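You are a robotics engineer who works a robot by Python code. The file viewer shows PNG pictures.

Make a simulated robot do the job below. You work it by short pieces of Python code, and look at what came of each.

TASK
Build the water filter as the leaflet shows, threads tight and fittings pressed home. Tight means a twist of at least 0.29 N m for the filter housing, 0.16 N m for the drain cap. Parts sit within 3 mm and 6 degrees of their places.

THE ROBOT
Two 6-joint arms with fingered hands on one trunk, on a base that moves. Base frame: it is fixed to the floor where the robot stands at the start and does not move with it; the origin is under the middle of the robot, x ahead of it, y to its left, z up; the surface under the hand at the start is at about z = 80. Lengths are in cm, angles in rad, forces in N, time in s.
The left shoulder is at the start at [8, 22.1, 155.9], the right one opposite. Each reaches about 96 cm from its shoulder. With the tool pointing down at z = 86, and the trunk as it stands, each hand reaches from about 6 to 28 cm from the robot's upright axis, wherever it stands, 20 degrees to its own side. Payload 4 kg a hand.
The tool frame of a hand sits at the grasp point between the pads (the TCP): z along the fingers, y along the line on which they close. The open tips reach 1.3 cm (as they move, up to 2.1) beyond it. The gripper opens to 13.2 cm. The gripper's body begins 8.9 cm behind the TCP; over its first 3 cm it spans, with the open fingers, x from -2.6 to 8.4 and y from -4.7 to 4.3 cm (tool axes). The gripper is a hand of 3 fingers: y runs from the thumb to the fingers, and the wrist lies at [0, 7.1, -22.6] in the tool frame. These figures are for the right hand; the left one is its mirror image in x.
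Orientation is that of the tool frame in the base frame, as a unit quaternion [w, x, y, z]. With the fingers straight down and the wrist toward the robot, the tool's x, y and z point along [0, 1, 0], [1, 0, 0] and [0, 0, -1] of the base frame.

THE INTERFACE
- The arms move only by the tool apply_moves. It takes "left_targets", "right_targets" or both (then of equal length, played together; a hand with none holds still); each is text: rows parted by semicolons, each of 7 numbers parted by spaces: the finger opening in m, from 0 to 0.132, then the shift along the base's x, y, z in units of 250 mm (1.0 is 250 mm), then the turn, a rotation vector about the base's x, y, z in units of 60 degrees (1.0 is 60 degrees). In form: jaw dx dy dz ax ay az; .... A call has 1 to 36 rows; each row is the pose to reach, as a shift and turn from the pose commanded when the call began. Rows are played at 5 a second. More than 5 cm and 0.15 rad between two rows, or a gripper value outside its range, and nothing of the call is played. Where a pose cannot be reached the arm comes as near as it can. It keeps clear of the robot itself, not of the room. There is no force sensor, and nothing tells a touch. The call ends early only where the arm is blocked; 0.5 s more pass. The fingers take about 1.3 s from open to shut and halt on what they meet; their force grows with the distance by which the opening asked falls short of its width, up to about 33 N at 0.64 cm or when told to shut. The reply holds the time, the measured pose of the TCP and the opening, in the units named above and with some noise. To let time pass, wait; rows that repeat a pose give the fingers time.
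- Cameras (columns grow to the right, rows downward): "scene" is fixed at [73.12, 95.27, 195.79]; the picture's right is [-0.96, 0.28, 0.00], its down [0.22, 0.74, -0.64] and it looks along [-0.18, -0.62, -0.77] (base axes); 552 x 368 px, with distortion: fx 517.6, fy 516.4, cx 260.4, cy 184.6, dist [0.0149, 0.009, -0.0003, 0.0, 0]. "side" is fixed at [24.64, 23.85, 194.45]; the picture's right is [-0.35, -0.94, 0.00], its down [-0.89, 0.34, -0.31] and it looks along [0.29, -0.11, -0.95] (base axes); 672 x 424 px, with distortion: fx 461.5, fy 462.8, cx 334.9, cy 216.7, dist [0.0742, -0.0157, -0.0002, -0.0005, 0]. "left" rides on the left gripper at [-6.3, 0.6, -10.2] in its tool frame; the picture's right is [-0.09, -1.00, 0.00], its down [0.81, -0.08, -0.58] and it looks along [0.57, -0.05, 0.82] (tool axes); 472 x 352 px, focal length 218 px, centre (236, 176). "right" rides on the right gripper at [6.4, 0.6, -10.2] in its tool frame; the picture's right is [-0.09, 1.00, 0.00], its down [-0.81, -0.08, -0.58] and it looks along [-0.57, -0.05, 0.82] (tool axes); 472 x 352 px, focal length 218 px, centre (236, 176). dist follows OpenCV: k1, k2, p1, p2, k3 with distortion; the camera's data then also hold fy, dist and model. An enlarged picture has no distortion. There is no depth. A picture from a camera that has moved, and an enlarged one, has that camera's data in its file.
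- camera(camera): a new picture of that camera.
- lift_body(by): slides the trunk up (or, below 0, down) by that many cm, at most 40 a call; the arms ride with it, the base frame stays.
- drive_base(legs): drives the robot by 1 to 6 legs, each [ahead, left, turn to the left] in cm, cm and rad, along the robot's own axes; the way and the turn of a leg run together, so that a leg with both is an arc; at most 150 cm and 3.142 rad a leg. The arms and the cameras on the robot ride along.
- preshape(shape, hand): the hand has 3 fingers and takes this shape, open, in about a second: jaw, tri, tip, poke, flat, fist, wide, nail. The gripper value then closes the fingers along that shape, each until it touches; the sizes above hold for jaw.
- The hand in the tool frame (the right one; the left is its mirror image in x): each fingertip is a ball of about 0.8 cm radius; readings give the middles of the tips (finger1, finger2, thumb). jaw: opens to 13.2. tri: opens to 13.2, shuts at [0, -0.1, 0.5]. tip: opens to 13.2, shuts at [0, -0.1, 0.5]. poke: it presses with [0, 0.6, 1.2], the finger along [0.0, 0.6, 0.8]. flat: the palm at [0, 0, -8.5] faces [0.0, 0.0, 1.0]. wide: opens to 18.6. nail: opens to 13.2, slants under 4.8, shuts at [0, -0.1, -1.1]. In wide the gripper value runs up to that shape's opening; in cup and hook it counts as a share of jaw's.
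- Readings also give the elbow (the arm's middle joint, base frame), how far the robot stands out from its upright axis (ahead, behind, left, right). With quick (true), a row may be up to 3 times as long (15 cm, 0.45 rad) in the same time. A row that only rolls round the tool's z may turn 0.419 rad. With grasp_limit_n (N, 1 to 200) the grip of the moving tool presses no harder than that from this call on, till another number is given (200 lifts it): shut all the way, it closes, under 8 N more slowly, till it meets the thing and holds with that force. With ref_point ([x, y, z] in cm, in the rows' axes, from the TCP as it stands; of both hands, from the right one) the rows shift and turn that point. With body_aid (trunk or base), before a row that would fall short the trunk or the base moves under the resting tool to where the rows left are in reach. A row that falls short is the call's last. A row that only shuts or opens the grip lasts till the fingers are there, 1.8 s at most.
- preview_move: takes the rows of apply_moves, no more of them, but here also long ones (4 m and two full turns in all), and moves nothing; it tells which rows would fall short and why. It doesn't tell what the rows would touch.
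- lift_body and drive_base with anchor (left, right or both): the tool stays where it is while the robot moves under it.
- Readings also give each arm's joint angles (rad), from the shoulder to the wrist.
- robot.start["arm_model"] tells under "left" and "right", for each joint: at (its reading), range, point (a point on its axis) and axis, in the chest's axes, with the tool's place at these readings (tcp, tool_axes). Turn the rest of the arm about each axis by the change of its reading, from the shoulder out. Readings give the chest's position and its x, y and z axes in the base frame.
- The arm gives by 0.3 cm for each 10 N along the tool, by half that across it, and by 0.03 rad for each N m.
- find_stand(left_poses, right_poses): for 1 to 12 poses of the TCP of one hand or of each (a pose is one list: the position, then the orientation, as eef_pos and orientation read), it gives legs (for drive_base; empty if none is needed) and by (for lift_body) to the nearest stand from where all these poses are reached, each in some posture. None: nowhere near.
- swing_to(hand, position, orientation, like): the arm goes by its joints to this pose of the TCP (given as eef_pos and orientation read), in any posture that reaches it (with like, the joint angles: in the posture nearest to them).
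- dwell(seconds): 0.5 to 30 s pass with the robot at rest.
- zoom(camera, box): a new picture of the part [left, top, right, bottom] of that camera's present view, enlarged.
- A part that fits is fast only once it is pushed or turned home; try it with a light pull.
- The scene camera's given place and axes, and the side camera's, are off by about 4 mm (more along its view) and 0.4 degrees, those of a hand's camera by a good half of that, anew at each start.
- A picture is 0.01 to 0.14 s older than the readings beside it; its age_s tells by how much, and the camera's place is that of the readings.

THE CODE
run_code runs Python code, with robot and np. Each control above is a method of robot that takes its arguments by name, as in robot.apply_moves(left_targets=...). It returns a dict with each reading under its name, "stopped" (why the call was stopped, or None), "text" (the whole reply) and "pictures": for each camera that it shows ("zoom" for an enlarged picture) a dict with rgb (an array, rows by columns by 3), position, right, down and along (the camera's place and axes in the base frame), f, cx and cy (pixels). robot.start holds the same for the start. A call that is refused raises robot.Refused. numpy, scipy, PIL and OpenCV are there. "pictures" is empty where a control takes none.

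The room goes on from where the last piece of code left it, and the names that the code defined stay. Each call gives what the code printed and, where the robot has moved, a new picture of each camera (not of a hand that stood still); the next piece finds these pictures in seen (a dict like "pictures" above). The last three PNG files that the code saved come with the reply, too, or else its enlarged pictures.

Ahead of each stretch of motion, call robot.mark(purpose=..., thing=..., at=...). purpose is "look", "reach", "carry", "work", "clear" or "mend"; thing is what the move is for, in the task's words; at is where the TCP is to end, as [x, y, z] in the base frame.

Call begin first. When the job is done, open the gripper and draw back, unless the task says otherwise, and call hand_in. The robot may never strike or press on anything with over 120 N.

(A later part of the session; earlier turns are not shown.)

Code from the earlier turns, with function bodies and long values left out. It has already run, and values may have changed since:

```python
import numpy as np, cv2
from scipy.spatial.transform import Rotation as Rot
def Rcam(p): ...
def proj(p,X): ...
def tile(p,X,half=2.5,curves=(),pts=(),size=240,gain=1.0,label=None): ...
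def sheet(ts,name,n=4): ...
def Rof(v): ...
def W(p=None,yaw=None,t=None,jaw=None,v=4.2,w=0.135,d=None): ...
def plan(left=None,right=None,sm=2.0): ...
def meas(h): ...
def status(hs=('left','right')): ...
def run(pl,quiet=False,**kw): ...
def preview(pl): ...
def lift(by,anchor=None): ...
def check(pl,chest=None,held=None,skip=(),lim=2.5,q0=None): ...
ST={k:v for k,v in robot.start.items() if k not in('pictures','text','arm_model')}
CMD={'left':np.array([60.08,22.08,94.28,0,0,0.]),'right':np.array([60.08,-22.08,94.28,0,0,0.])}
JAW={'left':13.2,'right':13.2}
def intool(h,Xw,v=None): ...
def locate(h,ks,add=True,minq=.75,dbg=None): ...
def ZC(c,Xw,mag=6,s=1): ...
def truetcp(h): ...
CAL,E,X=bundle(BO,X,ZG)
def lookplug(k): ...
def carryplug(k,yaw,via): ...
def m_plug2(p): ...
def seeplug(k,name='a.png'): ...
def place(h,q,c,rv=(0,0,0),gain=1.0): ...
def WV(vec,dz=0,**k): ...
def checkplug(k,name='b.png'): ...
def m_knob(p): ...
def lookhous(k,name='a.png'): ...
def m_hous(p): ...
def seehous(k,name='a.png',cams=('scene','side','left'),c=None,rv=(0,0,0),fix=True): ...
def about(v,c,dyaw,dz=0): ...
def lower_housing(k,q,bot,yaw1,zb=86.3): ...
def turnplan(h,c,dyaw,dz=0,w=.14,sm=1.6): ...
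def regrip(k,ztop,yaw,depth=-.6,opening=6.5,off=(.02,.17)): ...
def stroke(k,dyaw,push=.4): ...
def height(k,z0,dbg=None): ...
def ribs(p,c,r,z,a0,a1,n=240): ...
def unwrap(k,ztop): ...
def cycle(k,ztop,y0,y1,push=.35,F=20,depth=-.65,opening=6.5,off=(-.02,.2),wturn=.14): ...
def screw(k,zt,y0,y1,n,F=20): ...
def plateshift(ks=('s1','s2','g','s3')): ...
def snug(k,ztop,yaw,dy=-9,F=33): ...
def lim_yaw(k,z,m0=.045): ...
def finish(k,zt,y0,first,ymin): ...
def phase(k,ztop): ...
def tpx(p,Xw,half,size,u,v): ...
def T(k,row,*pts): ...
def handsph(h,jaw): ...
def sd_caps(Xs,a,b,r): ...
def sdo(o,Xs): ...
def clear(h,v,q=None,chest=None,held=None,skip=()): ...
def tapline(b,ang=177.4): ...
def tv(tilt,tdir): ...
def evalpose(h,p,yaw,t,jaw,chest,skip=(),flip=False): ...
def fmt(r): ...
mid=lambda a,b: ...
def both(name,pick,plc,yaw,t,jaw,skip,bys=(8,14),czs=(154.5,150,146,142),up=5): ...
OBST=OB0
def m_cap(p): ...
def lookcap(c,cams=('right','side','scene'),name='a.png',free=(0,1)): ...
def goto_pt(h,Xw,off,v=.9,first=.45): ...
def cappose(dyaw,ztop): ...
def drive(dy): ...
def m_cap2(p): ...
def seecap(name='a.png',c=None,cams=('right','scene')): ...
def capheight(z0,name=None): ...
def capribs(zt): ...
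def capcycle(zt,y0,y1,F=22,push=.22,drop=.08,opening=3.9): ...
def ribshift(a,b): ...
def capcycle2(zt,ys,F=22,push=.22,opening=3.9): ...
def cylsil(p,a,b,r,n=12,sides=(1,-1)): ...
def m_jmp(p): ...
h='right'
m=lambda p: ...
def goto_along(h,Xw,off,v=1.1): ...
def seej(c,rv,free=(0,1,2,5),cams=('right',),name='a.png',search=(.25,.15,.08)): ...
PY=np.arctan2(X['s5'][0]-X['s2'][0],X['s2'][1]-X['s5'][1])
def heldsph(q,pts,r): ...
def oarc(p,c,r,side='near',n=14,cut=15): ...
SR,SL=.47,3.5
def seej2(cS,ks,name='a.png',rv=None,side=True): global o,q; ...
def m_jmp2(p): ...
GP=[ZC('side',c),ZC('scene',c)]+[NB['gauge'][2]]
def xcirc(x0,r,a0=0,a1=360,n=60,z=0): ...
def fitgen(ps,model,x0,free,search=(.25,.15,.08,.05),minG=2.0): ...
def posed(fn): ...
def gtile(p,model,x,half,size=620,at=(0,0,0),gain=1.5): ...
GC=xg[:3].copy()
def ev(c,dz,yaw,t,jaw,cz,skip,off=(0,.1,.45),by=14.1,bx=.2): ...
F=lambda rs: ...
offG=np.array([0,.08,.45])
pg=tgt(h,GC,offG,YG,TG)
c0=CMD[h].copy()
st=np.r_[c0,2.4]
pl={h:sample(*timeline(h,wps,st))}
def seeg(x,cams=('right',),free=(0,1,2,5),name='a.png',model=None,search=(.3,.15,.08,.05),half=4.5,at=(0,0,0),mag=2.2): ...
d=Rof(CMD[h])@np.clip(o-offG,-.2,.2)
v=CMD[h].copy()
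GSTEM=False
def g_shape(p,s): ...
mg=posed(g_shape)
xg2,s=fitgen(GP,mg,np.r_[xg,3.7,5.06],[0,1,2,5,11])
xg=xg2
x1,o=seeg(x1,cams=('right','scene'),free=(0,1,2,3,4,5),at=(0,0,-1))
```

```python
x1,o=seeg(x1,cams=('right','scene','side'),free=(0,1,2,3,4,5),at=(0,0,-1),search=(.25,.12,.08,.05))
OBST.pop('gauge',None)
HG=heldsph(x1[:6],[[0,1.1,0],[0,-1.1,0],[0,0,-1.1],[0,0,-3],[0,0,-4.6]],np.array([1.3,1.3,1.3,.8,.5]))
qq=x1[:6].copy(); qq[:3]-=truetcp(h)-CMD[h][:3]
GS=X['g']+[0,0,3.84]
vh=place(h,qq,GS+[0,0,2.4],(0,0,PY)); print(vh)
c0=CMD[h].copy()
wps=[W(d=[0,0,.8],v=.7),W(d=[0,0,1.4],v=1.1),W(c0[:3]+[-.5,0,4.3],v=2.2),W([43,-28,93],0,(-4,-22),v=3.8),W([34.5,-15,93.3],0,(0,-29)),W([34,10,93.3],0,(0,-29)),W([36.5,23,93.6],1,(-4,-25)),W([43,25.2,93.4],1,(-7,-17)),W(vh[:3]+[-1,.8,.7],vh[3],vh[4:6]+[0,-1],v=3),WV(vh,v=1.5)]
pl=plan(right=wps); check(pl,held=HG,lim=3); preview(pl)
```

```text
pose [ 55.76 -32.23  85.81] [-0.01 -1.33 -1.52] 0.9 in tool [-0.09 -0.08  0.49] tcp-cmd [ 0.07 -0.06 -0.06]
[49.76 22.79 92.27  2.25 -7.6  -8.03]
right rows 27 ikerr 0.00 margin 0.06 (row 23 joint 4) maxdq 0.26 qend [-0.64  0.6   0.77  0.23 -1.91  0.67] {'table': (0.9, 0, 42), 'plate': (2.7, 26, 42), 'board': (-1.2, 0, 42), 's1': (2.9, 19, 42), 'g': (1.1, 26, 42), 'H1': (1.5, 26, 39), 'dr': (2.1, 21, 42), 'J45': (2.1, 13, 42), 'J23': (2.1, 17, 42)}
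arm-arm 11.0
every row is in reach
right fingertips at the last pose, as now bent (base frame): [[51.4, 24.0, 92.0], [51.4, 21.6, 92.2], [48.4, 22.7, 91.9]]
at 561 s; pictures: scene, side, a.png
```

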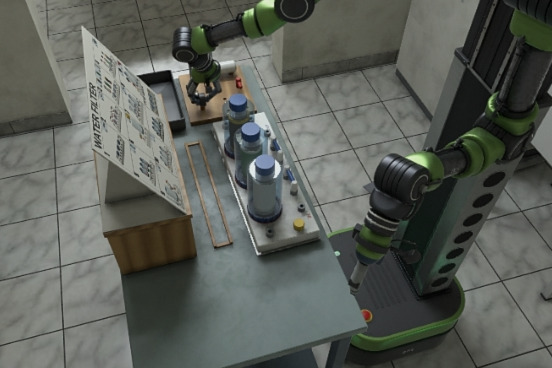

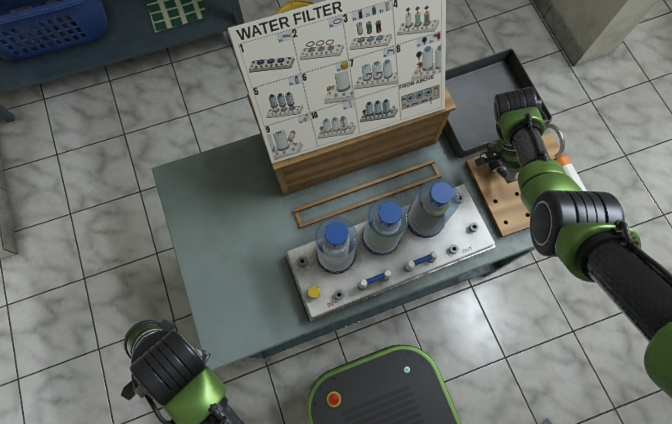

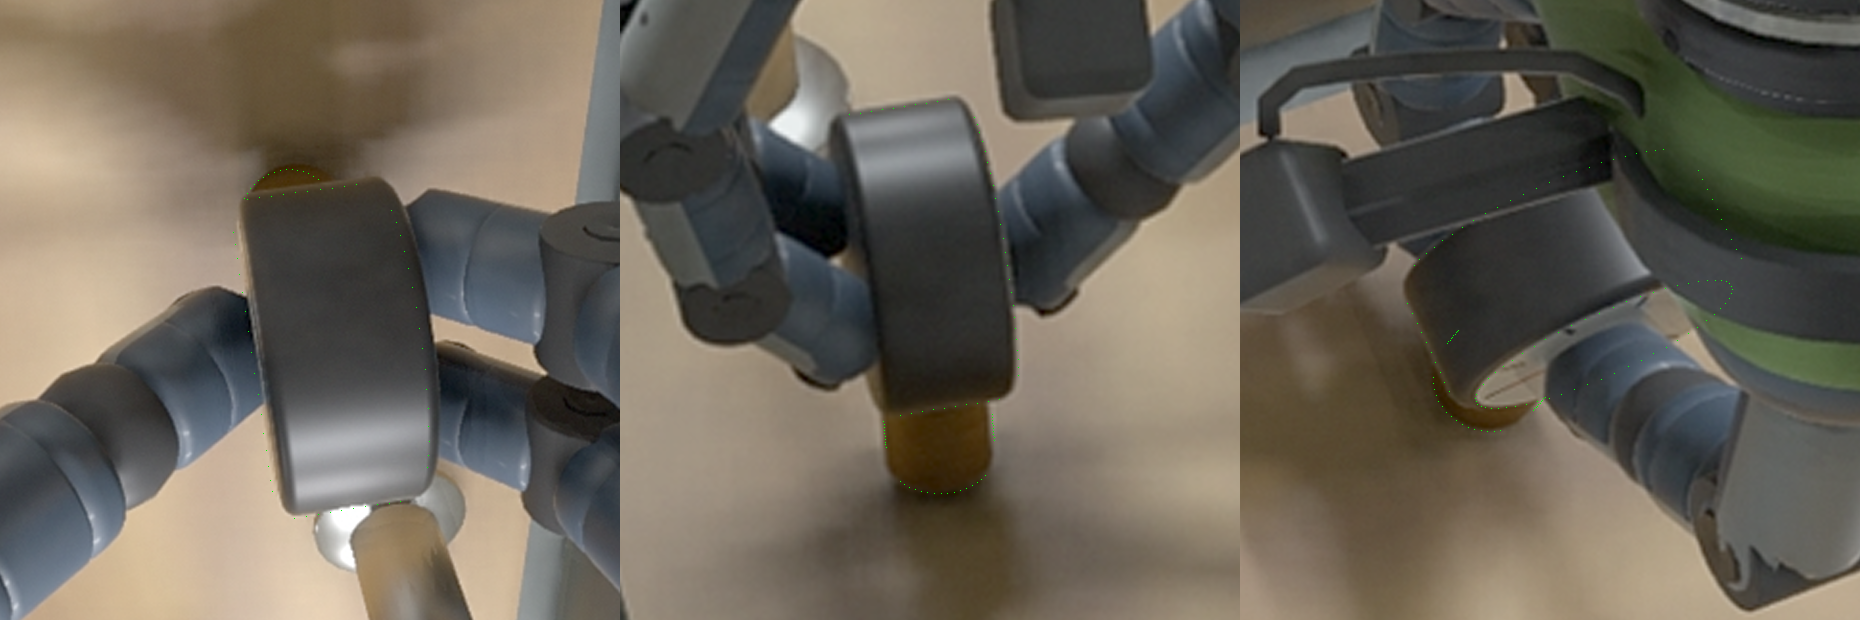

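```python
_g=g_shape
def g_shape2(p,s):
    s=np.array(s,float)
    if np.linalg.norm(p['position'])<20: s[1]=2.205; s[3]=.81
    return _g(p,s)
mg=posed(g_shape2)
xt,ot=seeg(x1,cams=('right',),free=(0,1,2,3,4,5),at=(0,0,-1),name='b.png'); offH=ot
wps=[W(d=[0,0,.8],v=.7),W(d=[0,0,1.4],v=1.1),W(c0[:3]+[-.5,0,4.3],v=2.2),W([43,-28,93],0,(-4,-22),v=3.8),W([33.6,-15,93.4],0,(0,-30)),W([33.2,10,93.4],0,(0,-30)),W([36,23.5,93.9],1,(-4,-27),v=3.5),W([43,25.6,93.5],1,(-7,-19),v=3),W(vh[:3]+[-1.2,.9,.6],vh[3],vh[4:6]+[0,-2],v=2.6),WV(vh,v=1.4)]
pl=plan(right=wps); check(pl,held=HG,lim=3)
robot.mark(purpose='carry',thing='gauge',at=list(np.round(vh[:3]-[0,0,2.3],1)))
run(pl)
```

```text
pose [ 55.75 -32.24  85.73] [-4.13  0.57 -6.45] 0.95 in tool [-0.08 -0.1   0.56] tcp-cmd [ 0.07 -0.06 -0.06]
right rows 29 ikerr 0.00 margin 0.07 (row 25 joint 4) maxdq 0.26 qend [-0.64  0.6   0.77  0.23 -1.91  0.67] {'table': (0.9, 0, 42), 'plate': (2.7, 28, 42), 'board': (-1.2, 0, 42), 'g': (1.1, 28, 42), 'H1': (1.5, 28, 39), 'dr': (2.4, 23, 42), 'J45': (2.9, 13, 42), 'J23': (2.8, 17, 42)}
arm-arm 9.9
!!! None clock: 564.0
left_eef_pos: [38.15, 49.96, 103.62]
left_orientation: [0.0, 0.909, -0.417, 0.0]
left_grip_width: 7.24
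left_shape: jaw
left_fingertips: [[-1.23, 4.51, 0.51], [1.25, 4.36, 0.44], [0.06, -4.55, 0.3]]
left_joint angles: [0.36, -0.286, 0.0, 2.229, -0.234, -1.281, -2.798]
left_elbow: [1.7, 33.88, 117.52]
right_eef_pos: [34.62, -15.29, 93.34]
right_orientation: [0.182, 0.686, 0.683, 0.175]
right_grip_width: 1.95
right_shape: jaw
right_fingertips: [[1.19, 1.66, 0.37], [-1.18, 1.55, 0.44], [-0.01, -1.47, 0.23]]
right_joint angles: [0.316, -0.412, 0.0, 2.033, -0.065, -1.798, -0.321]
right_elbow: [-2.93, -4.23, 118.55]
right hand out of reach, approached as far as the arm can: row 12 (row 12: the arm would meet the robot's body; short by 1.2 cm and 0.017 rad)
right joints allow a turn about the tool's z of: [1.396, -2.443]
trunk travel left (down, up): [-79.7, 4.3]
robot x, y, heading: [0.14, 13.83, -0.0]
stands out: [44.5, 29.0, 42.9, 34.2]
chest position: [0.24, 14.13, 154.54]
chest axes: [[1.0, -0.0013, -0.0011], [0.0013, 1.0, 0.0001], [0.0011, -0.0001, 1.0]]
right cmd [49.76 22.79 92.27  2.25 -7.6  -8.03] err [-15.14 -38.08   1.07  -2.5    6.97 -21.19] grip 1.95 q [ 0.32 -0.41  2.03 -0.07 -1.8  -0.32]
t 564.0 chest [0.24, 14.13, 154.54]
Traceback (most recent call last):
  File "code154", line 12, in <module>
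    run(pl)
    ~~~^^^^
RuntimeError: stopped
at 564 s; pictures: scene, right, side, b.png
```

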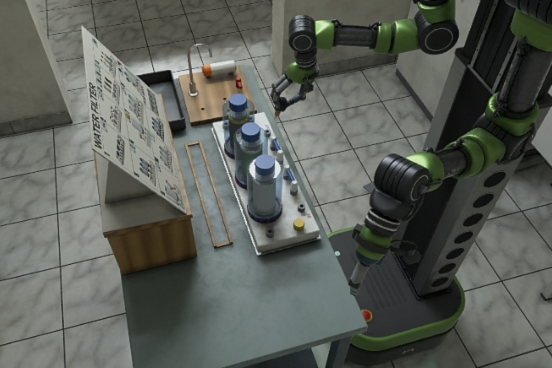

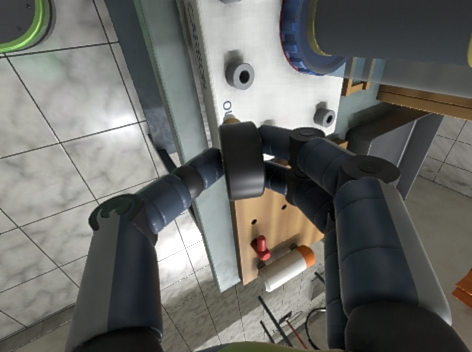

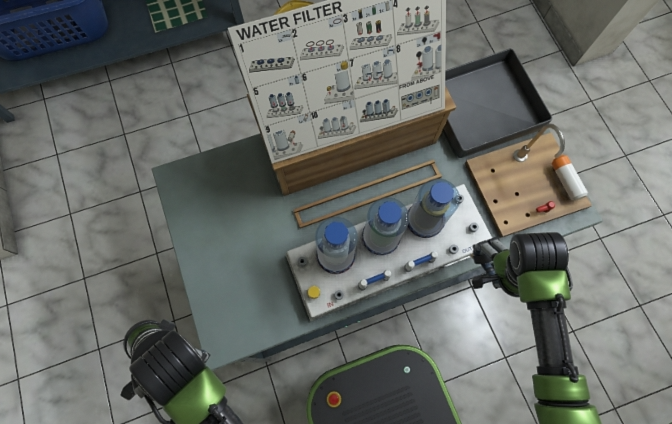

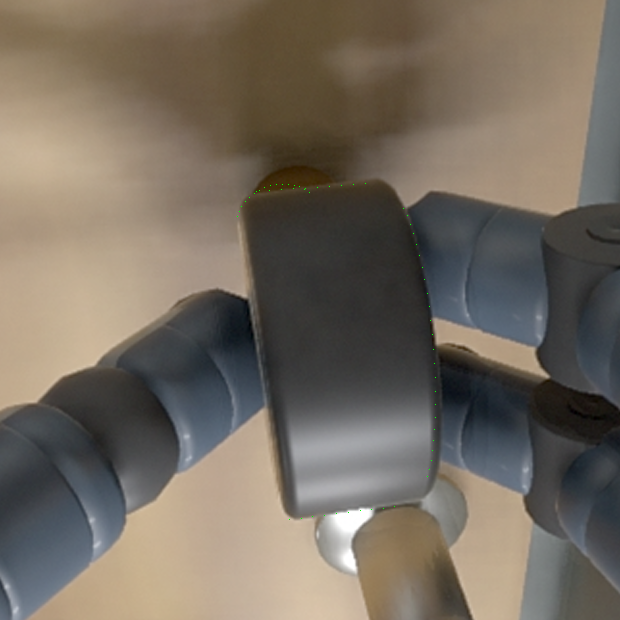

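```python
print(np.round(pl[h][10:14],2)); print(meas(h), truetcp(h))
r=robot.preview_move(right_targets='0 0 0 0 0 0 0'); print(r['text'])
m=meas(h); print(np.array(ST['right_fingertips'])@Rof(m).T+m[:3])
```

```text
[[ 35.75 -17.97  93.31   0.    -0.91 -28.17   0.  ]
 [ 33.93 -14.44  93.39   0.    -0.15 -29.7    0.  ]
 [ 33.53 -10.44  93.4    0.     0.   -30.     0.  ]
 [ 33.46  -6.32  93.4    0.     0.   -30.     0.  ]]
[ 34.62 -15.29  93.34  -0.25  -0.64 -29.23] [ 31.02 -16.5   93.31]
every row is in reach
right fingertips at the last pose, as now bent (base frame): [[36.2, -14.4, 93.8], [36.1, -16.8, 93.7], [33.4, -15.6, 92.5]]
[[ 36.26 -14.11  93.82]
 [ 36.18 -16.48  93.72]
 [ 33.45 -15.3   92.42]]
at 564 s; pictures: scene, side
```

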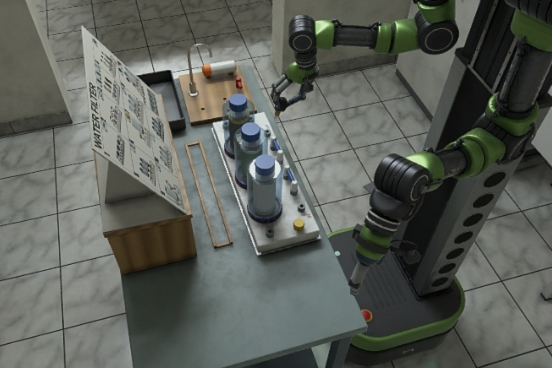

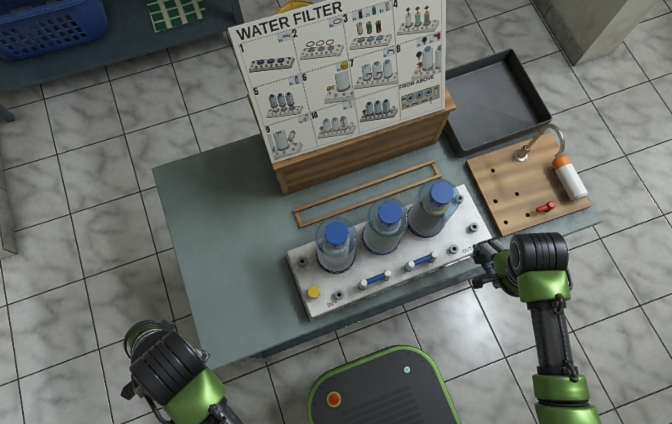

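```python
CMD[h]=np.array([34.58,-15.52,93.35,-.15,-.6,-29.2])
wps=[W([35,-11,93.7],0,(0,-28),v=2.5),W([34.8,10,93.7],0,(0,-28),v=3.6),W([36.5,23.5,93.9],1,(-4,-27),v=3.5),W([43,25.6,93.5],1,(-7,-19),v=3),W(vh[:3]+[-1.2,.9,.6],vh[3],vh[4:6]+[0,-2],v=2.6),WV(vh,v=1.4)]
pl=plan(right=wps); check(pl,held=HG,lim=3); preview(pl)
```

```text
right rows 20 ikerr 0.00 margin 0.07 (row 16 joint 4) maxdq 0.16 qend [-0.64  0.6   0.77  0.23 -1.9   0.66] {'plate': (2.7, 19, 42), 'g': (1.1, 19, 42), 'H1': (1.5, 19, 39), 'dr': (2.4, 13, 42), 'J45': (1.7, 3, 42), 'J23': (1.6, 8, 42)}
arm-arm 10.4
every row is in reach
right fingertips at the last pose, as now bent (base frame): [[51.4, 24.0, 92.0], [51.3, 21.6, 92.2], [48.3, 22.6, 91.9]]
at 564 s; pictures: scene, side
```

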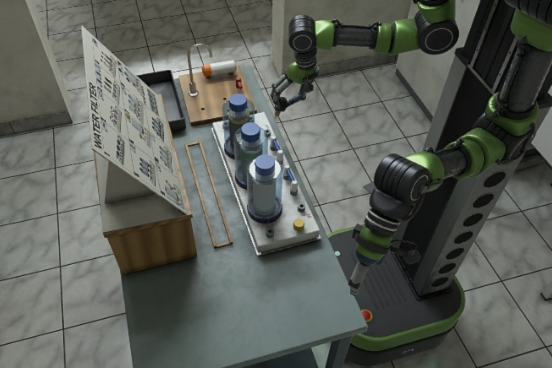

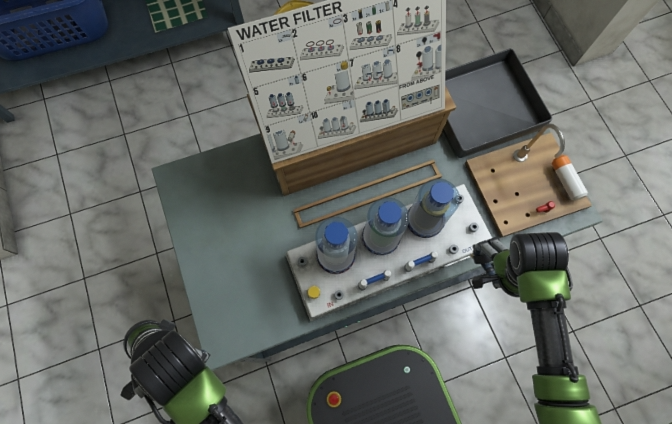

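```python
wps=[W([35.1,-11.5,94.5],0,(0,-28.5),v=2.5),W([34.9,10,94.6],0,(0,-28.5),v=3.6),W([36.5,23.5,94.2],1,(-4,-27),v=3.5),W([43,25.6,93.5],1,(-7,-19),v=3),W(vh[:3]+[-1.2,.9,.6],vh[3],vh[4:6]+[0,-2],v=2.6),WV(vh,v=1.4)]
pl=plan(right=wps); check(pl,held=HG,lim=3)
def reach_ok(pl):
    import io,contextlib
    b=io.StringIO()
    with contextlib.redirect_stdout(b): preview(pl)
    t=b.getvalue(); ok='every row is in reach' in t
    if not ok: print(t)
    return ok
assert reach_ok(pl)
run(pl)
print(locate('right',['s1','g'],add=False)); print(truetcp(h)-CMD[h][:3])
GSTEM=True
x2=np.r_[truetcp(h)+Rof(CMD[h])@np.array([-.09,-.08,.5]),0,0,PY,xg[6:]]
x2,o=seeg(x2,cams=('right','scene','side'),free=(0,1,2,3,4,5),at=(0,0,-2),search=(.25,.12,.08,.05)); print(x2[:3]-GS)
```

```text
right rows 20 ikerr 0.00 margin 0.07 (row 16 joint 4) maxdq 0.16 qend [-0.64  0.6   0.77  0.23 -1.9   0.66] {'plate': (2.7, 19, 42), 'g': (1.1, 19, 42), 'H1': (1.5, 19, 39), 'dr': (2.5, 14, 42), 'J45': (2.0, 3, 42), 'J23': (1.9, 8, 42)}
arm-arm 10.2
right cmd [49.76 22.79 92.27  2.25 -7.6  -8.03] err [-0.02 -0.12 -0.07 -0.13  0.04  0.19] grip 1.95 q [-0.64  0.58  0.82  0.23 -1.93  0.68]
t 569.2 chest [0.31, 14.29, 154.44]
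right fix on ['s1', 'g'] shift [ 0.06 -0.1  -0.06] turn [-0.01  0.04  0.03] res 0.004
[ 0.05  0.03  0.12 -0.    0.    0.  ]
[-0.08 -0.25 -0.  ]
pose [49.76 22.43 91.75] [-1.01 -1.5   1.23] 0.8 in tool [-0.04  0.01  0.53] tcp-cmd [-0.08 -0.25 -0.  ]
[ 0.01 -0.2   2.36]
at 569 s; pictures: scene, right, side, a.png
```

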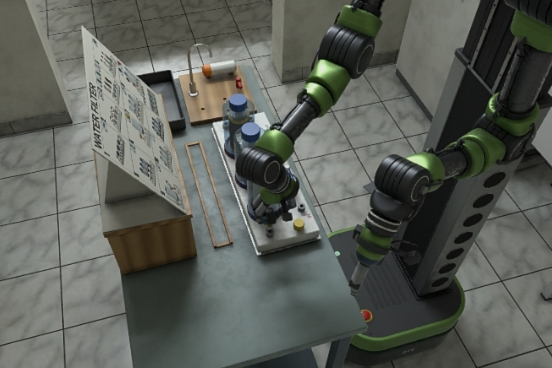

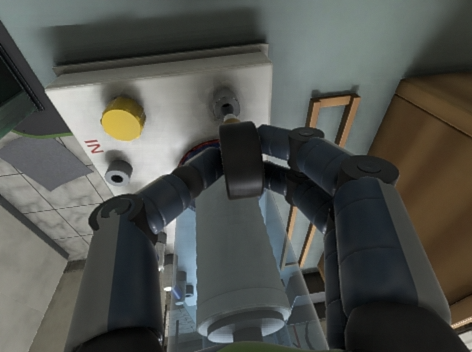

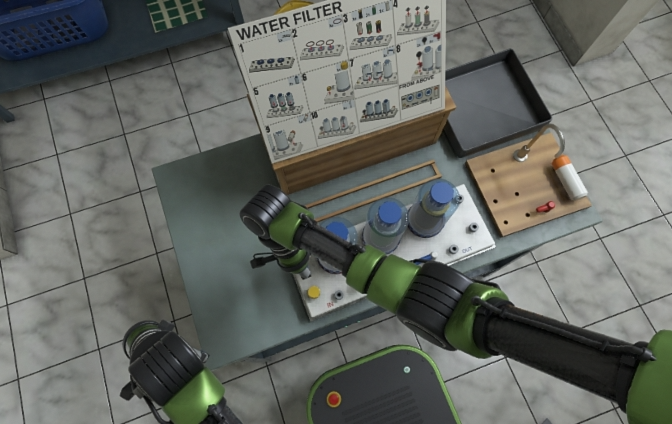

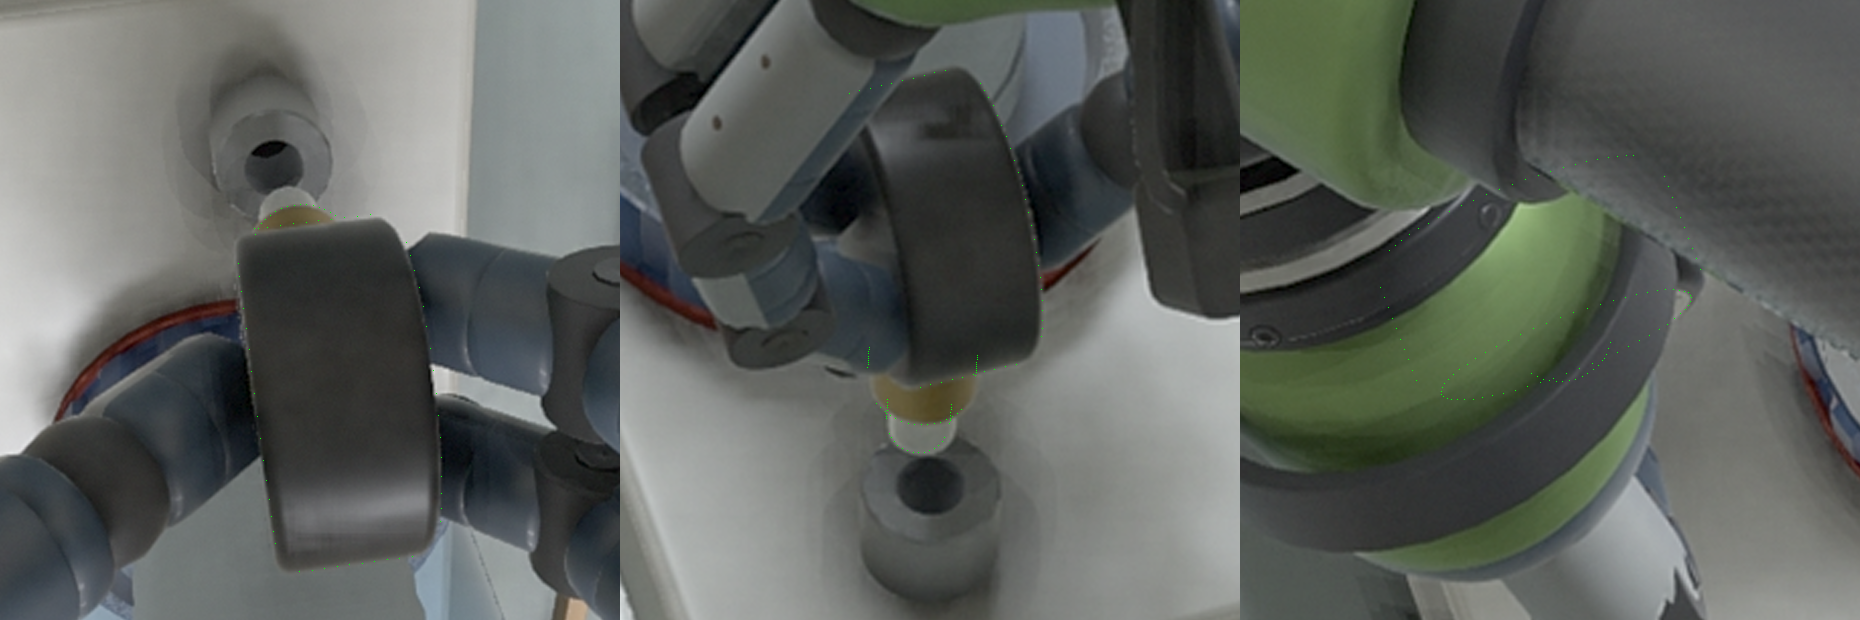

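```python
def g_shape3(p,s):
    rd,rc,t,rn,xf,zn,zs=s[:7]; cp=p['position']; o=[]; D=np.linalg.norm(cp); near=D<20
    if near: rc=2.205; rn=.81
    if cp[0]/D<-.2: o.append(xcirc(-xf,rd))
    o+=cylsil(p,[-t+.3,0,0],[t-.3,0,0],rc,10)
    a=np.degrees(np.arctan2(cp[2],cp[1]))
    if abs(cp[0])>1.3: o.append(xcirc((t-.08)*(1 if cp[0]<0 else -1),rc-.03,a-55,a+55,20))
    else: o+=[xcirc(sg*(t-.05),rc-.08,a-50,a+50,12) for sg in(1,-1)]
    o.append(oarc(p,[0,0,-zn],rn-.03,n=14,cut=45 if near else 25))
    if GSTEM: o.append(oarc(p,[0,0,-zs],SR-.05,n=18,cut=25))
    if GSTEM and not near: o+=cylsil(p,[0,0,-4.6],[0,0,-4.9],SR,5)
    return o
mg=posed(g_shape3)
robot.camera(camera='left')
print(locate('left',['s1','g'],add=False))
x2[3]=.02
x3,o=seeg(x2,cams=('right','scene','left'),free=(0,1,2,3,4,5,11,12),at=(0,0,-3),search=(.15,.1,.07,.05),half=3.5); print(x3[:3]-GS,x3[11:])
end=lambda x,L:x[:3]+Rot.from_rotvec(x[3:6]).apply([0,0,-L])
print('end',end(x3,x3[12])-X['g'])
```

```text
left fix on ['g'] shift [-0.09 -0.03 -0.01] turn [ 0.04 -0.09  0.03] res 0.002
[-0.09 -0.04 -0.01  0.   -0.    0.  ]
pose [49.72 22.49 91.86] [-1.09 -1.    0.79] 0.85 in tool [ 0.01 -0.01  0.41] tcp-cmd [-0.08 -0.25 -0.  ]
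[-0.03 -0.14  2.46] [3.83 5.19]
end [ 0.06 -0.23  1.11]
at 569 s; pictures: a.png
```

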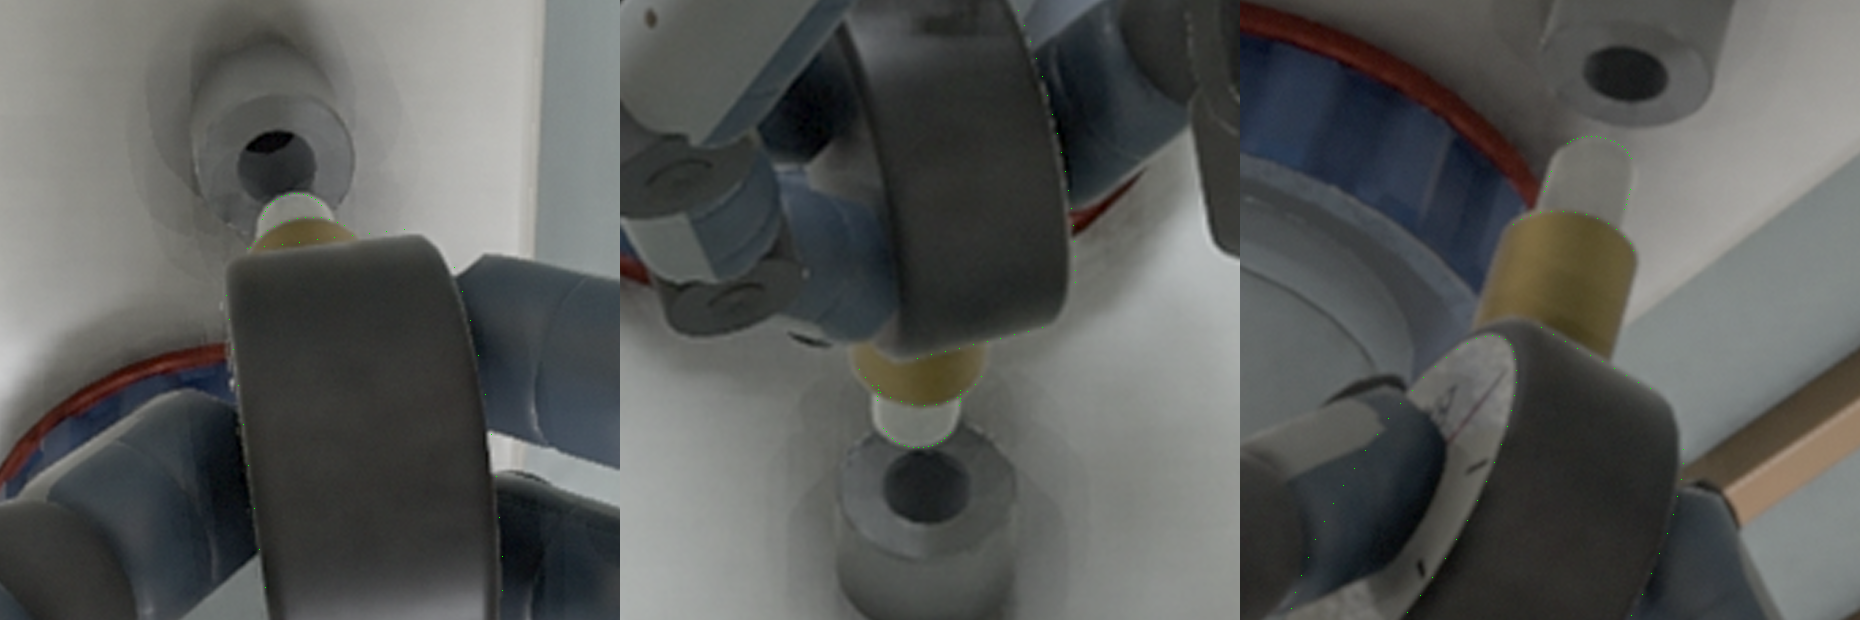

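```python
v=place(h,x3[:6],GS+[0,0,1.7],(0,0,PY)); pl=plan(right=[WV(v,.25,v=.6,w=.05),WV(v,v=.5)],sm=1); assert reach_ok(pl); run(pl)
def lookg(x,shift,free=(0,1,2,3,4,5),rv=None):
    locate('right',['s1','g'],add=False); x=x.copy(); x[:3]=truetcp(h)+Rof(CMD[h])@o
    if rv is not None: x[3:6]=rv
    x,o2=seeg(x,cams=('right','scene','left'),free=free,at=(0,0,-3),search=(.2,.12,.07,.05),half=3.5); print('centre',x[:3]-GS,'end',end(x,x[12])-X['g']); return x,o2
x3,o=lookg(x3,0,rv=(0,0,PY))
```

```text
right cmd [49.79 22.91 91.51  2.57 -6.48 -7.07] err [ 0.11 -0.07  0.16 -0.05  0.3   0.12] grip 1.95 q [-0.63  0.6   0.76  0.24 -1.9   0.64]
t 570.1 chest [0.31, 14.29, 154.44]
right fix on ['s1'] shift [ 0.12 -0.03 -0.05] turn [0.01 0.06 0.  ] res 0.002
pose [49.89 22.83 91.26] [-0.9   0.11  1.13] 0.83 in tool [ 0.13 -0.02  0.41] tcp-cmd [ 0.06 -0.17  0.17]
centre [0.14 0.2  1.86] end [0.13 0.12 0.51]
at 570 s; pictures: scene, right, side, a.png
```

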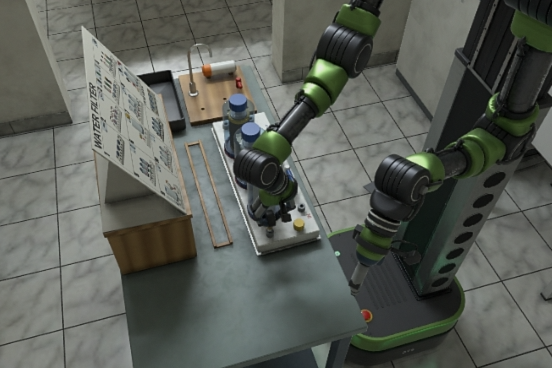

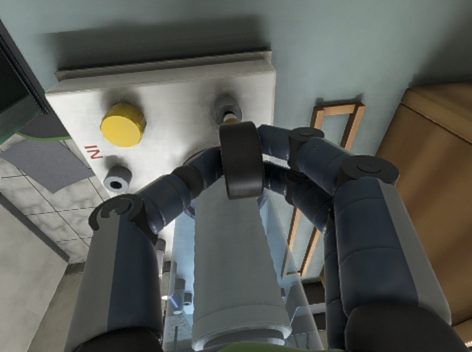

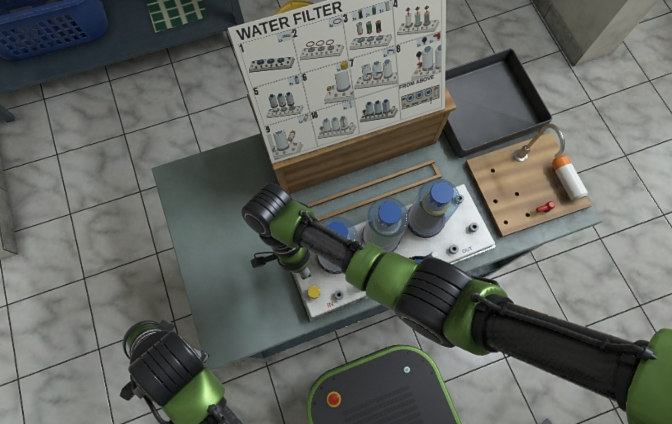

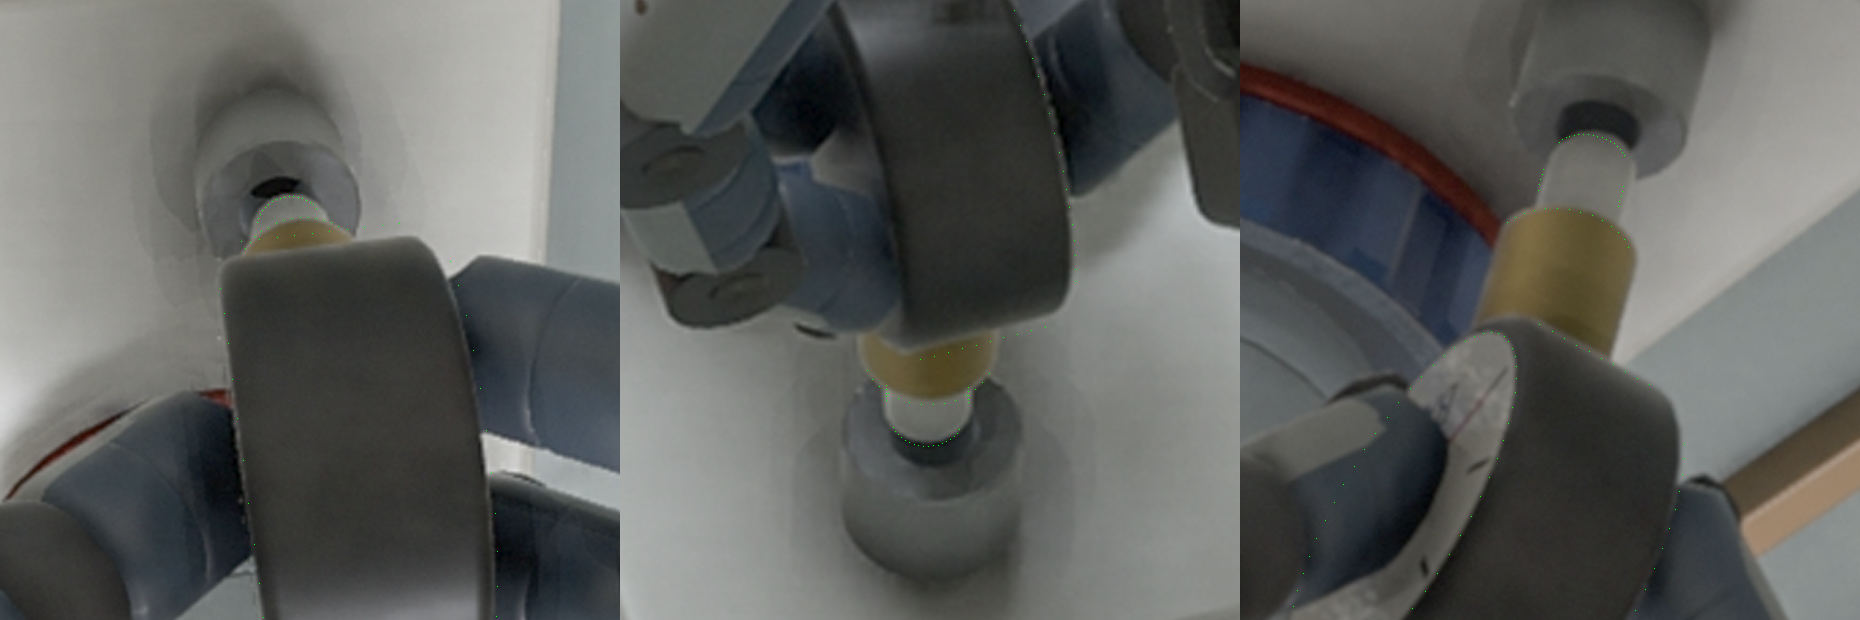

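```python
def regist(p,curves,search=(.25,.12,.06),minG=1.0,shape=None):
    """shift the picture's centre so that the given world curves fall on their edges"""
    c=np.mean(np.vstack(curves),0); Rc=Rcam(p)
    mod=lambda p_,x,xr=None:[cv+Rc[:,0]*x[0]+Rc[:,1]*x[1] for cv in curves]
    x,s=fitgen([p],mod,[0,0],[0,1],search=search,minG=minG)
    d=proj(p,c+Rc[:,0]*x[0]+Rc[:,1]*x[1])[0]-proj(p,c)[0]; p2=dict(p); p2['cx']=p['cx']+d[0]; p2['cy']=p['cy']+d[1]
    return p2,x,s
def sockcurves(p,k,hole=True,w=100):
    c=X[k]; d=p['position']-c; a0=np.arctan2(d[1],d[0]); f=lambda r,w,n:c+r*np.c_[np.cos(a0+np.radians(np.linspace(-w,w,n))),np.sin(a0+np.radians(np.linspace(-w,w,n))),np.zeros(n)]
    o=[f(SO,w,40)]+cylsil(p,c-[0,0,.2],c-[0,0,1.2],SO,8)
    if hole: o.append(f(.52,70,24))
    return o
SO=1.02
c=X['g']+[0,0,1.5]; ps=[ZC('right',c,3),ZC('scene',c),ZC('left',c,6)]; ps2=[]
for p in ps:
    p2,x,s=regist(p,sockcurves(p,'g')); print(x,s); ps2.append(p2)
x4=x3.copy(); x4[:3]=GS+[0.05,0.05,1.8]
x4,s=fitgen(ps2,mg,x4,[0,1,2,3,4,5],search=(.2,.12,.07,.05)); print(x4[:3]-GS,np.degrees(x4[3:6]),s,'end',end(x4,x4[12])-X['g'])
sheet([tile(p,X['g']+[0,0,1.2],2.4,curves=mg(p,x4)+sockcurves(p,'g'),size=620,gain=1.7) for p in ps2],'a.png',3)
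```

```text
[ 0.1  -0.04] 0.72
[-0. -0.] 0.82
[0.18 0.1 ] 0.83
[ 0.07 -0.05  1.68] [0.53 0.23 0.88] 0.93 end [0.05 0.   0.33]
at 570 s; pictures: a.png
```

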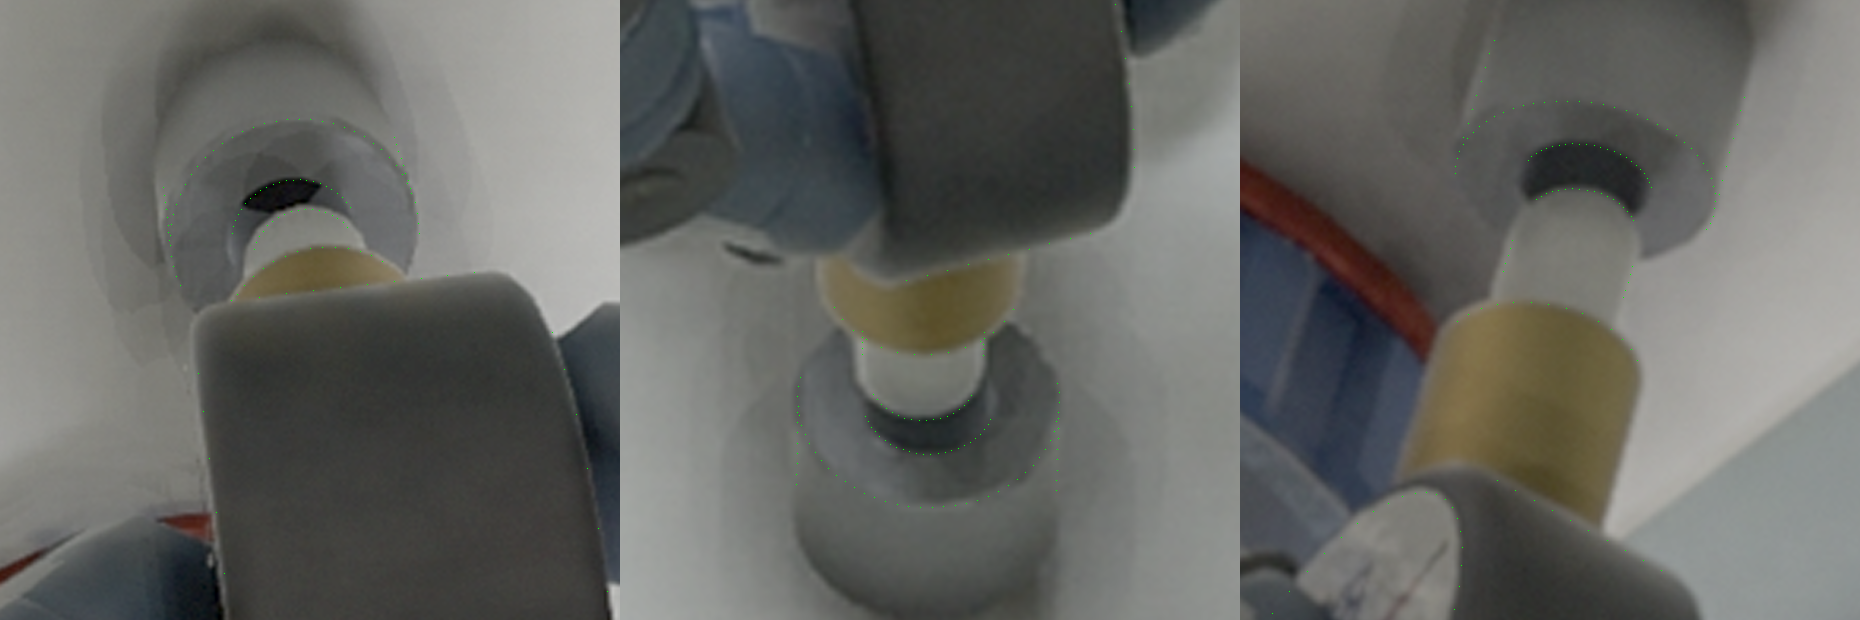

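```python
def look3(k,model,x,cams=('right','scene','left'),free=(0,1,2,3,4,5),hole=False,name='a.png',half=2.8,up=1.5,search=(.2,.12,.07,.05)):
    c=X[k]+[0,0,up]; ps=[]
    for cc in cams:
        p=ZC(cc,c,2.6 if cc=='right' else 6)
        if cc in('right','left'):
            p,sh,s=regist(p,sockcurves(p,k,hole,w=100 if hole else 80),search=(.3,.15,.06)); print(cc,np.round(sh,2),s,end='; ')
        ps.append(p)
    x,s=fitgen(ps,model,x,list(free),search=search); print(s)
    sheet([tile(p,c,half,curves=model(p,x)+sockcurves(p,k,hole),size=620,gain=1.7) for p in ps],name,3); return x
robot.mark(purpose='work',thing='gauge',at=list(np.round(CMD[h][:3]-[0,0,1.7],1)))
run(plan(right=[W(d=[-.04,.01,-.3],v=.4),W(d=[0,0,-.6],v=.4)],sm=1)); GSTEM=False
x4[2]-=.9; x4=look3('g',mg,x4); print(x4[:3]-GS,np.degrees(x4[3:6]))
```

```text
right cmd [49.75 22.92 90.61  2.57 -6.48 -7.07] err [-0.09 -0.    0.18 -0.05  0.3   0.28] grip 1.95 q [-0.63  0.61  0.71  0.24 -1.86  0.63]
t 571.3 chest [0.32, 14.29, 154.44]
right [-0.08 -0.15] 0.84; left [0.16 0.1 ] 0.88; 0.85
[-0.    0.    0.79] [1.52 0.38 1.02]
at 571 s; pictures: scene, right, side, a.png
```

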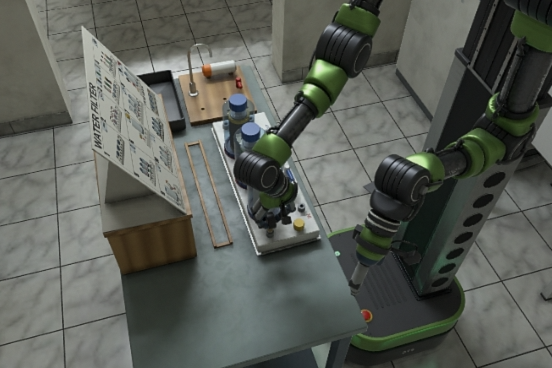

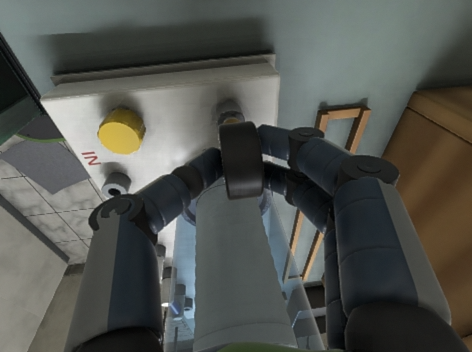

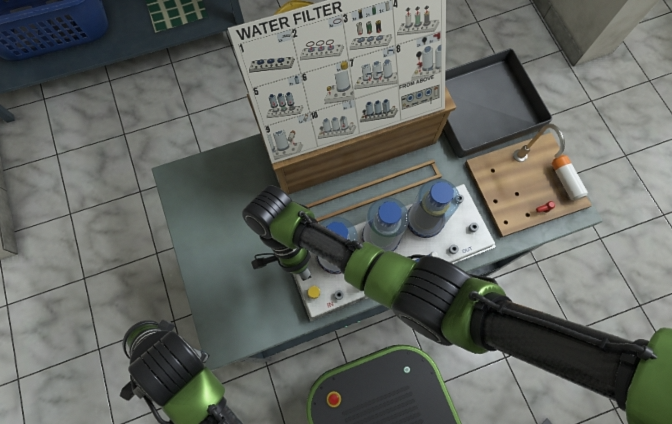

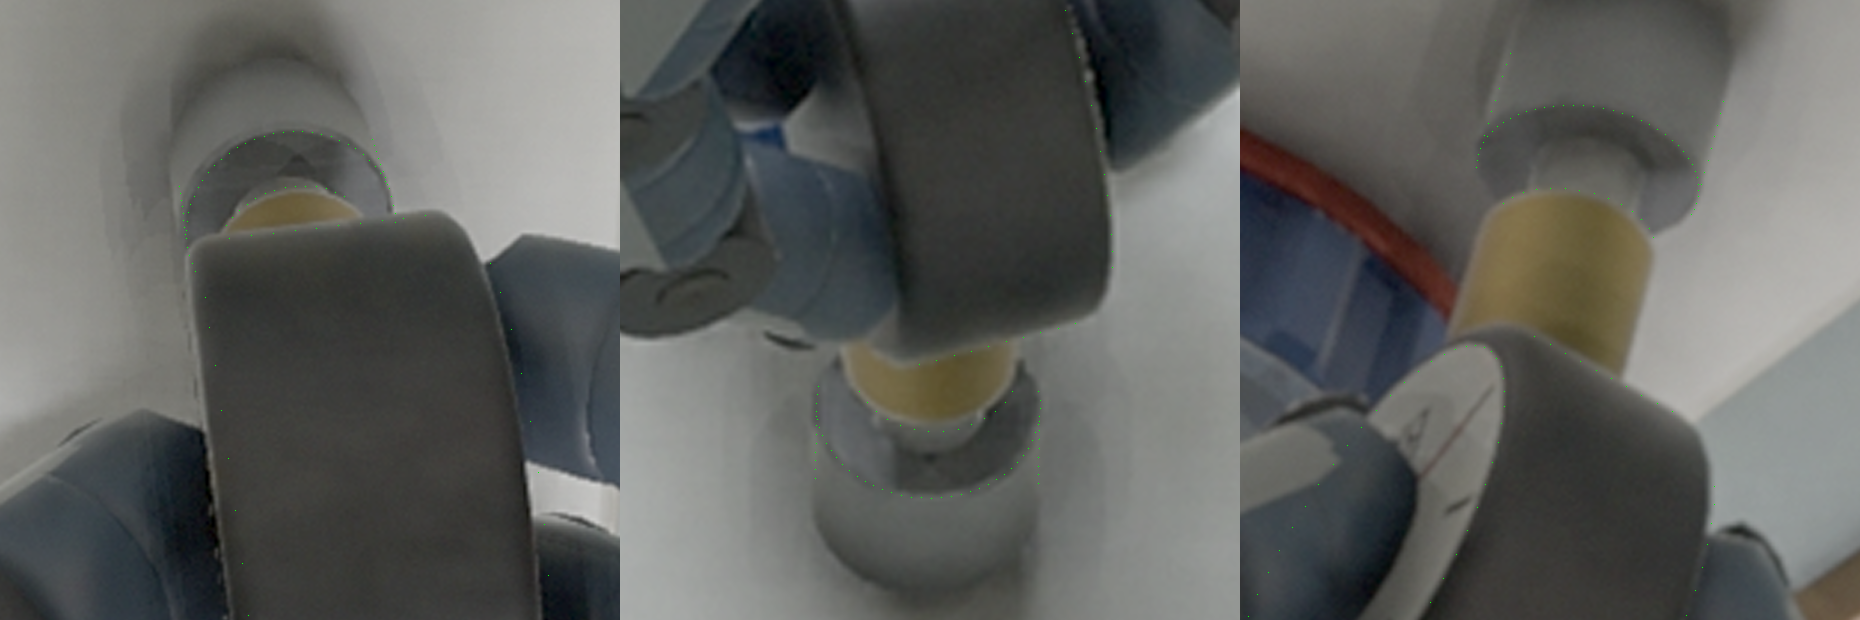

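```python
pl=plan(right=[W(d=[0,0,-1.48],v=.4)],sm=1); assert reach_ok(pl); run(pl)
x4[2]-=.79; x4=look3('g',mg,x4); print(x4[:3]-GS,np.degrees(x4[3:6]),ST['right_fingertips'])
```

```text
right cmd [49.75 22.92 89.13  2.57 -6.48 -7.07] err [-0.   -0.05  0.59 -0.05  0.3   0.12] grip 2.0 q [-0.63  0.65  0.62  0.24 -1.8   0.62]
t 572.7 chest [0.1, 14.16, 154.54]
right [-0.04 -0.08] 0.75; left [ 0.16 -0.06] 0.87; 0.87
[-0.    0.04 -0.08] [2.94 0.59 0.56] [[1.18, 1.47, 0.43], [-1.2, 1.53, 0.42], [-0.01, -1.47, 0.23]]
at 573 s; pictures: scene, right, side, a.png
```

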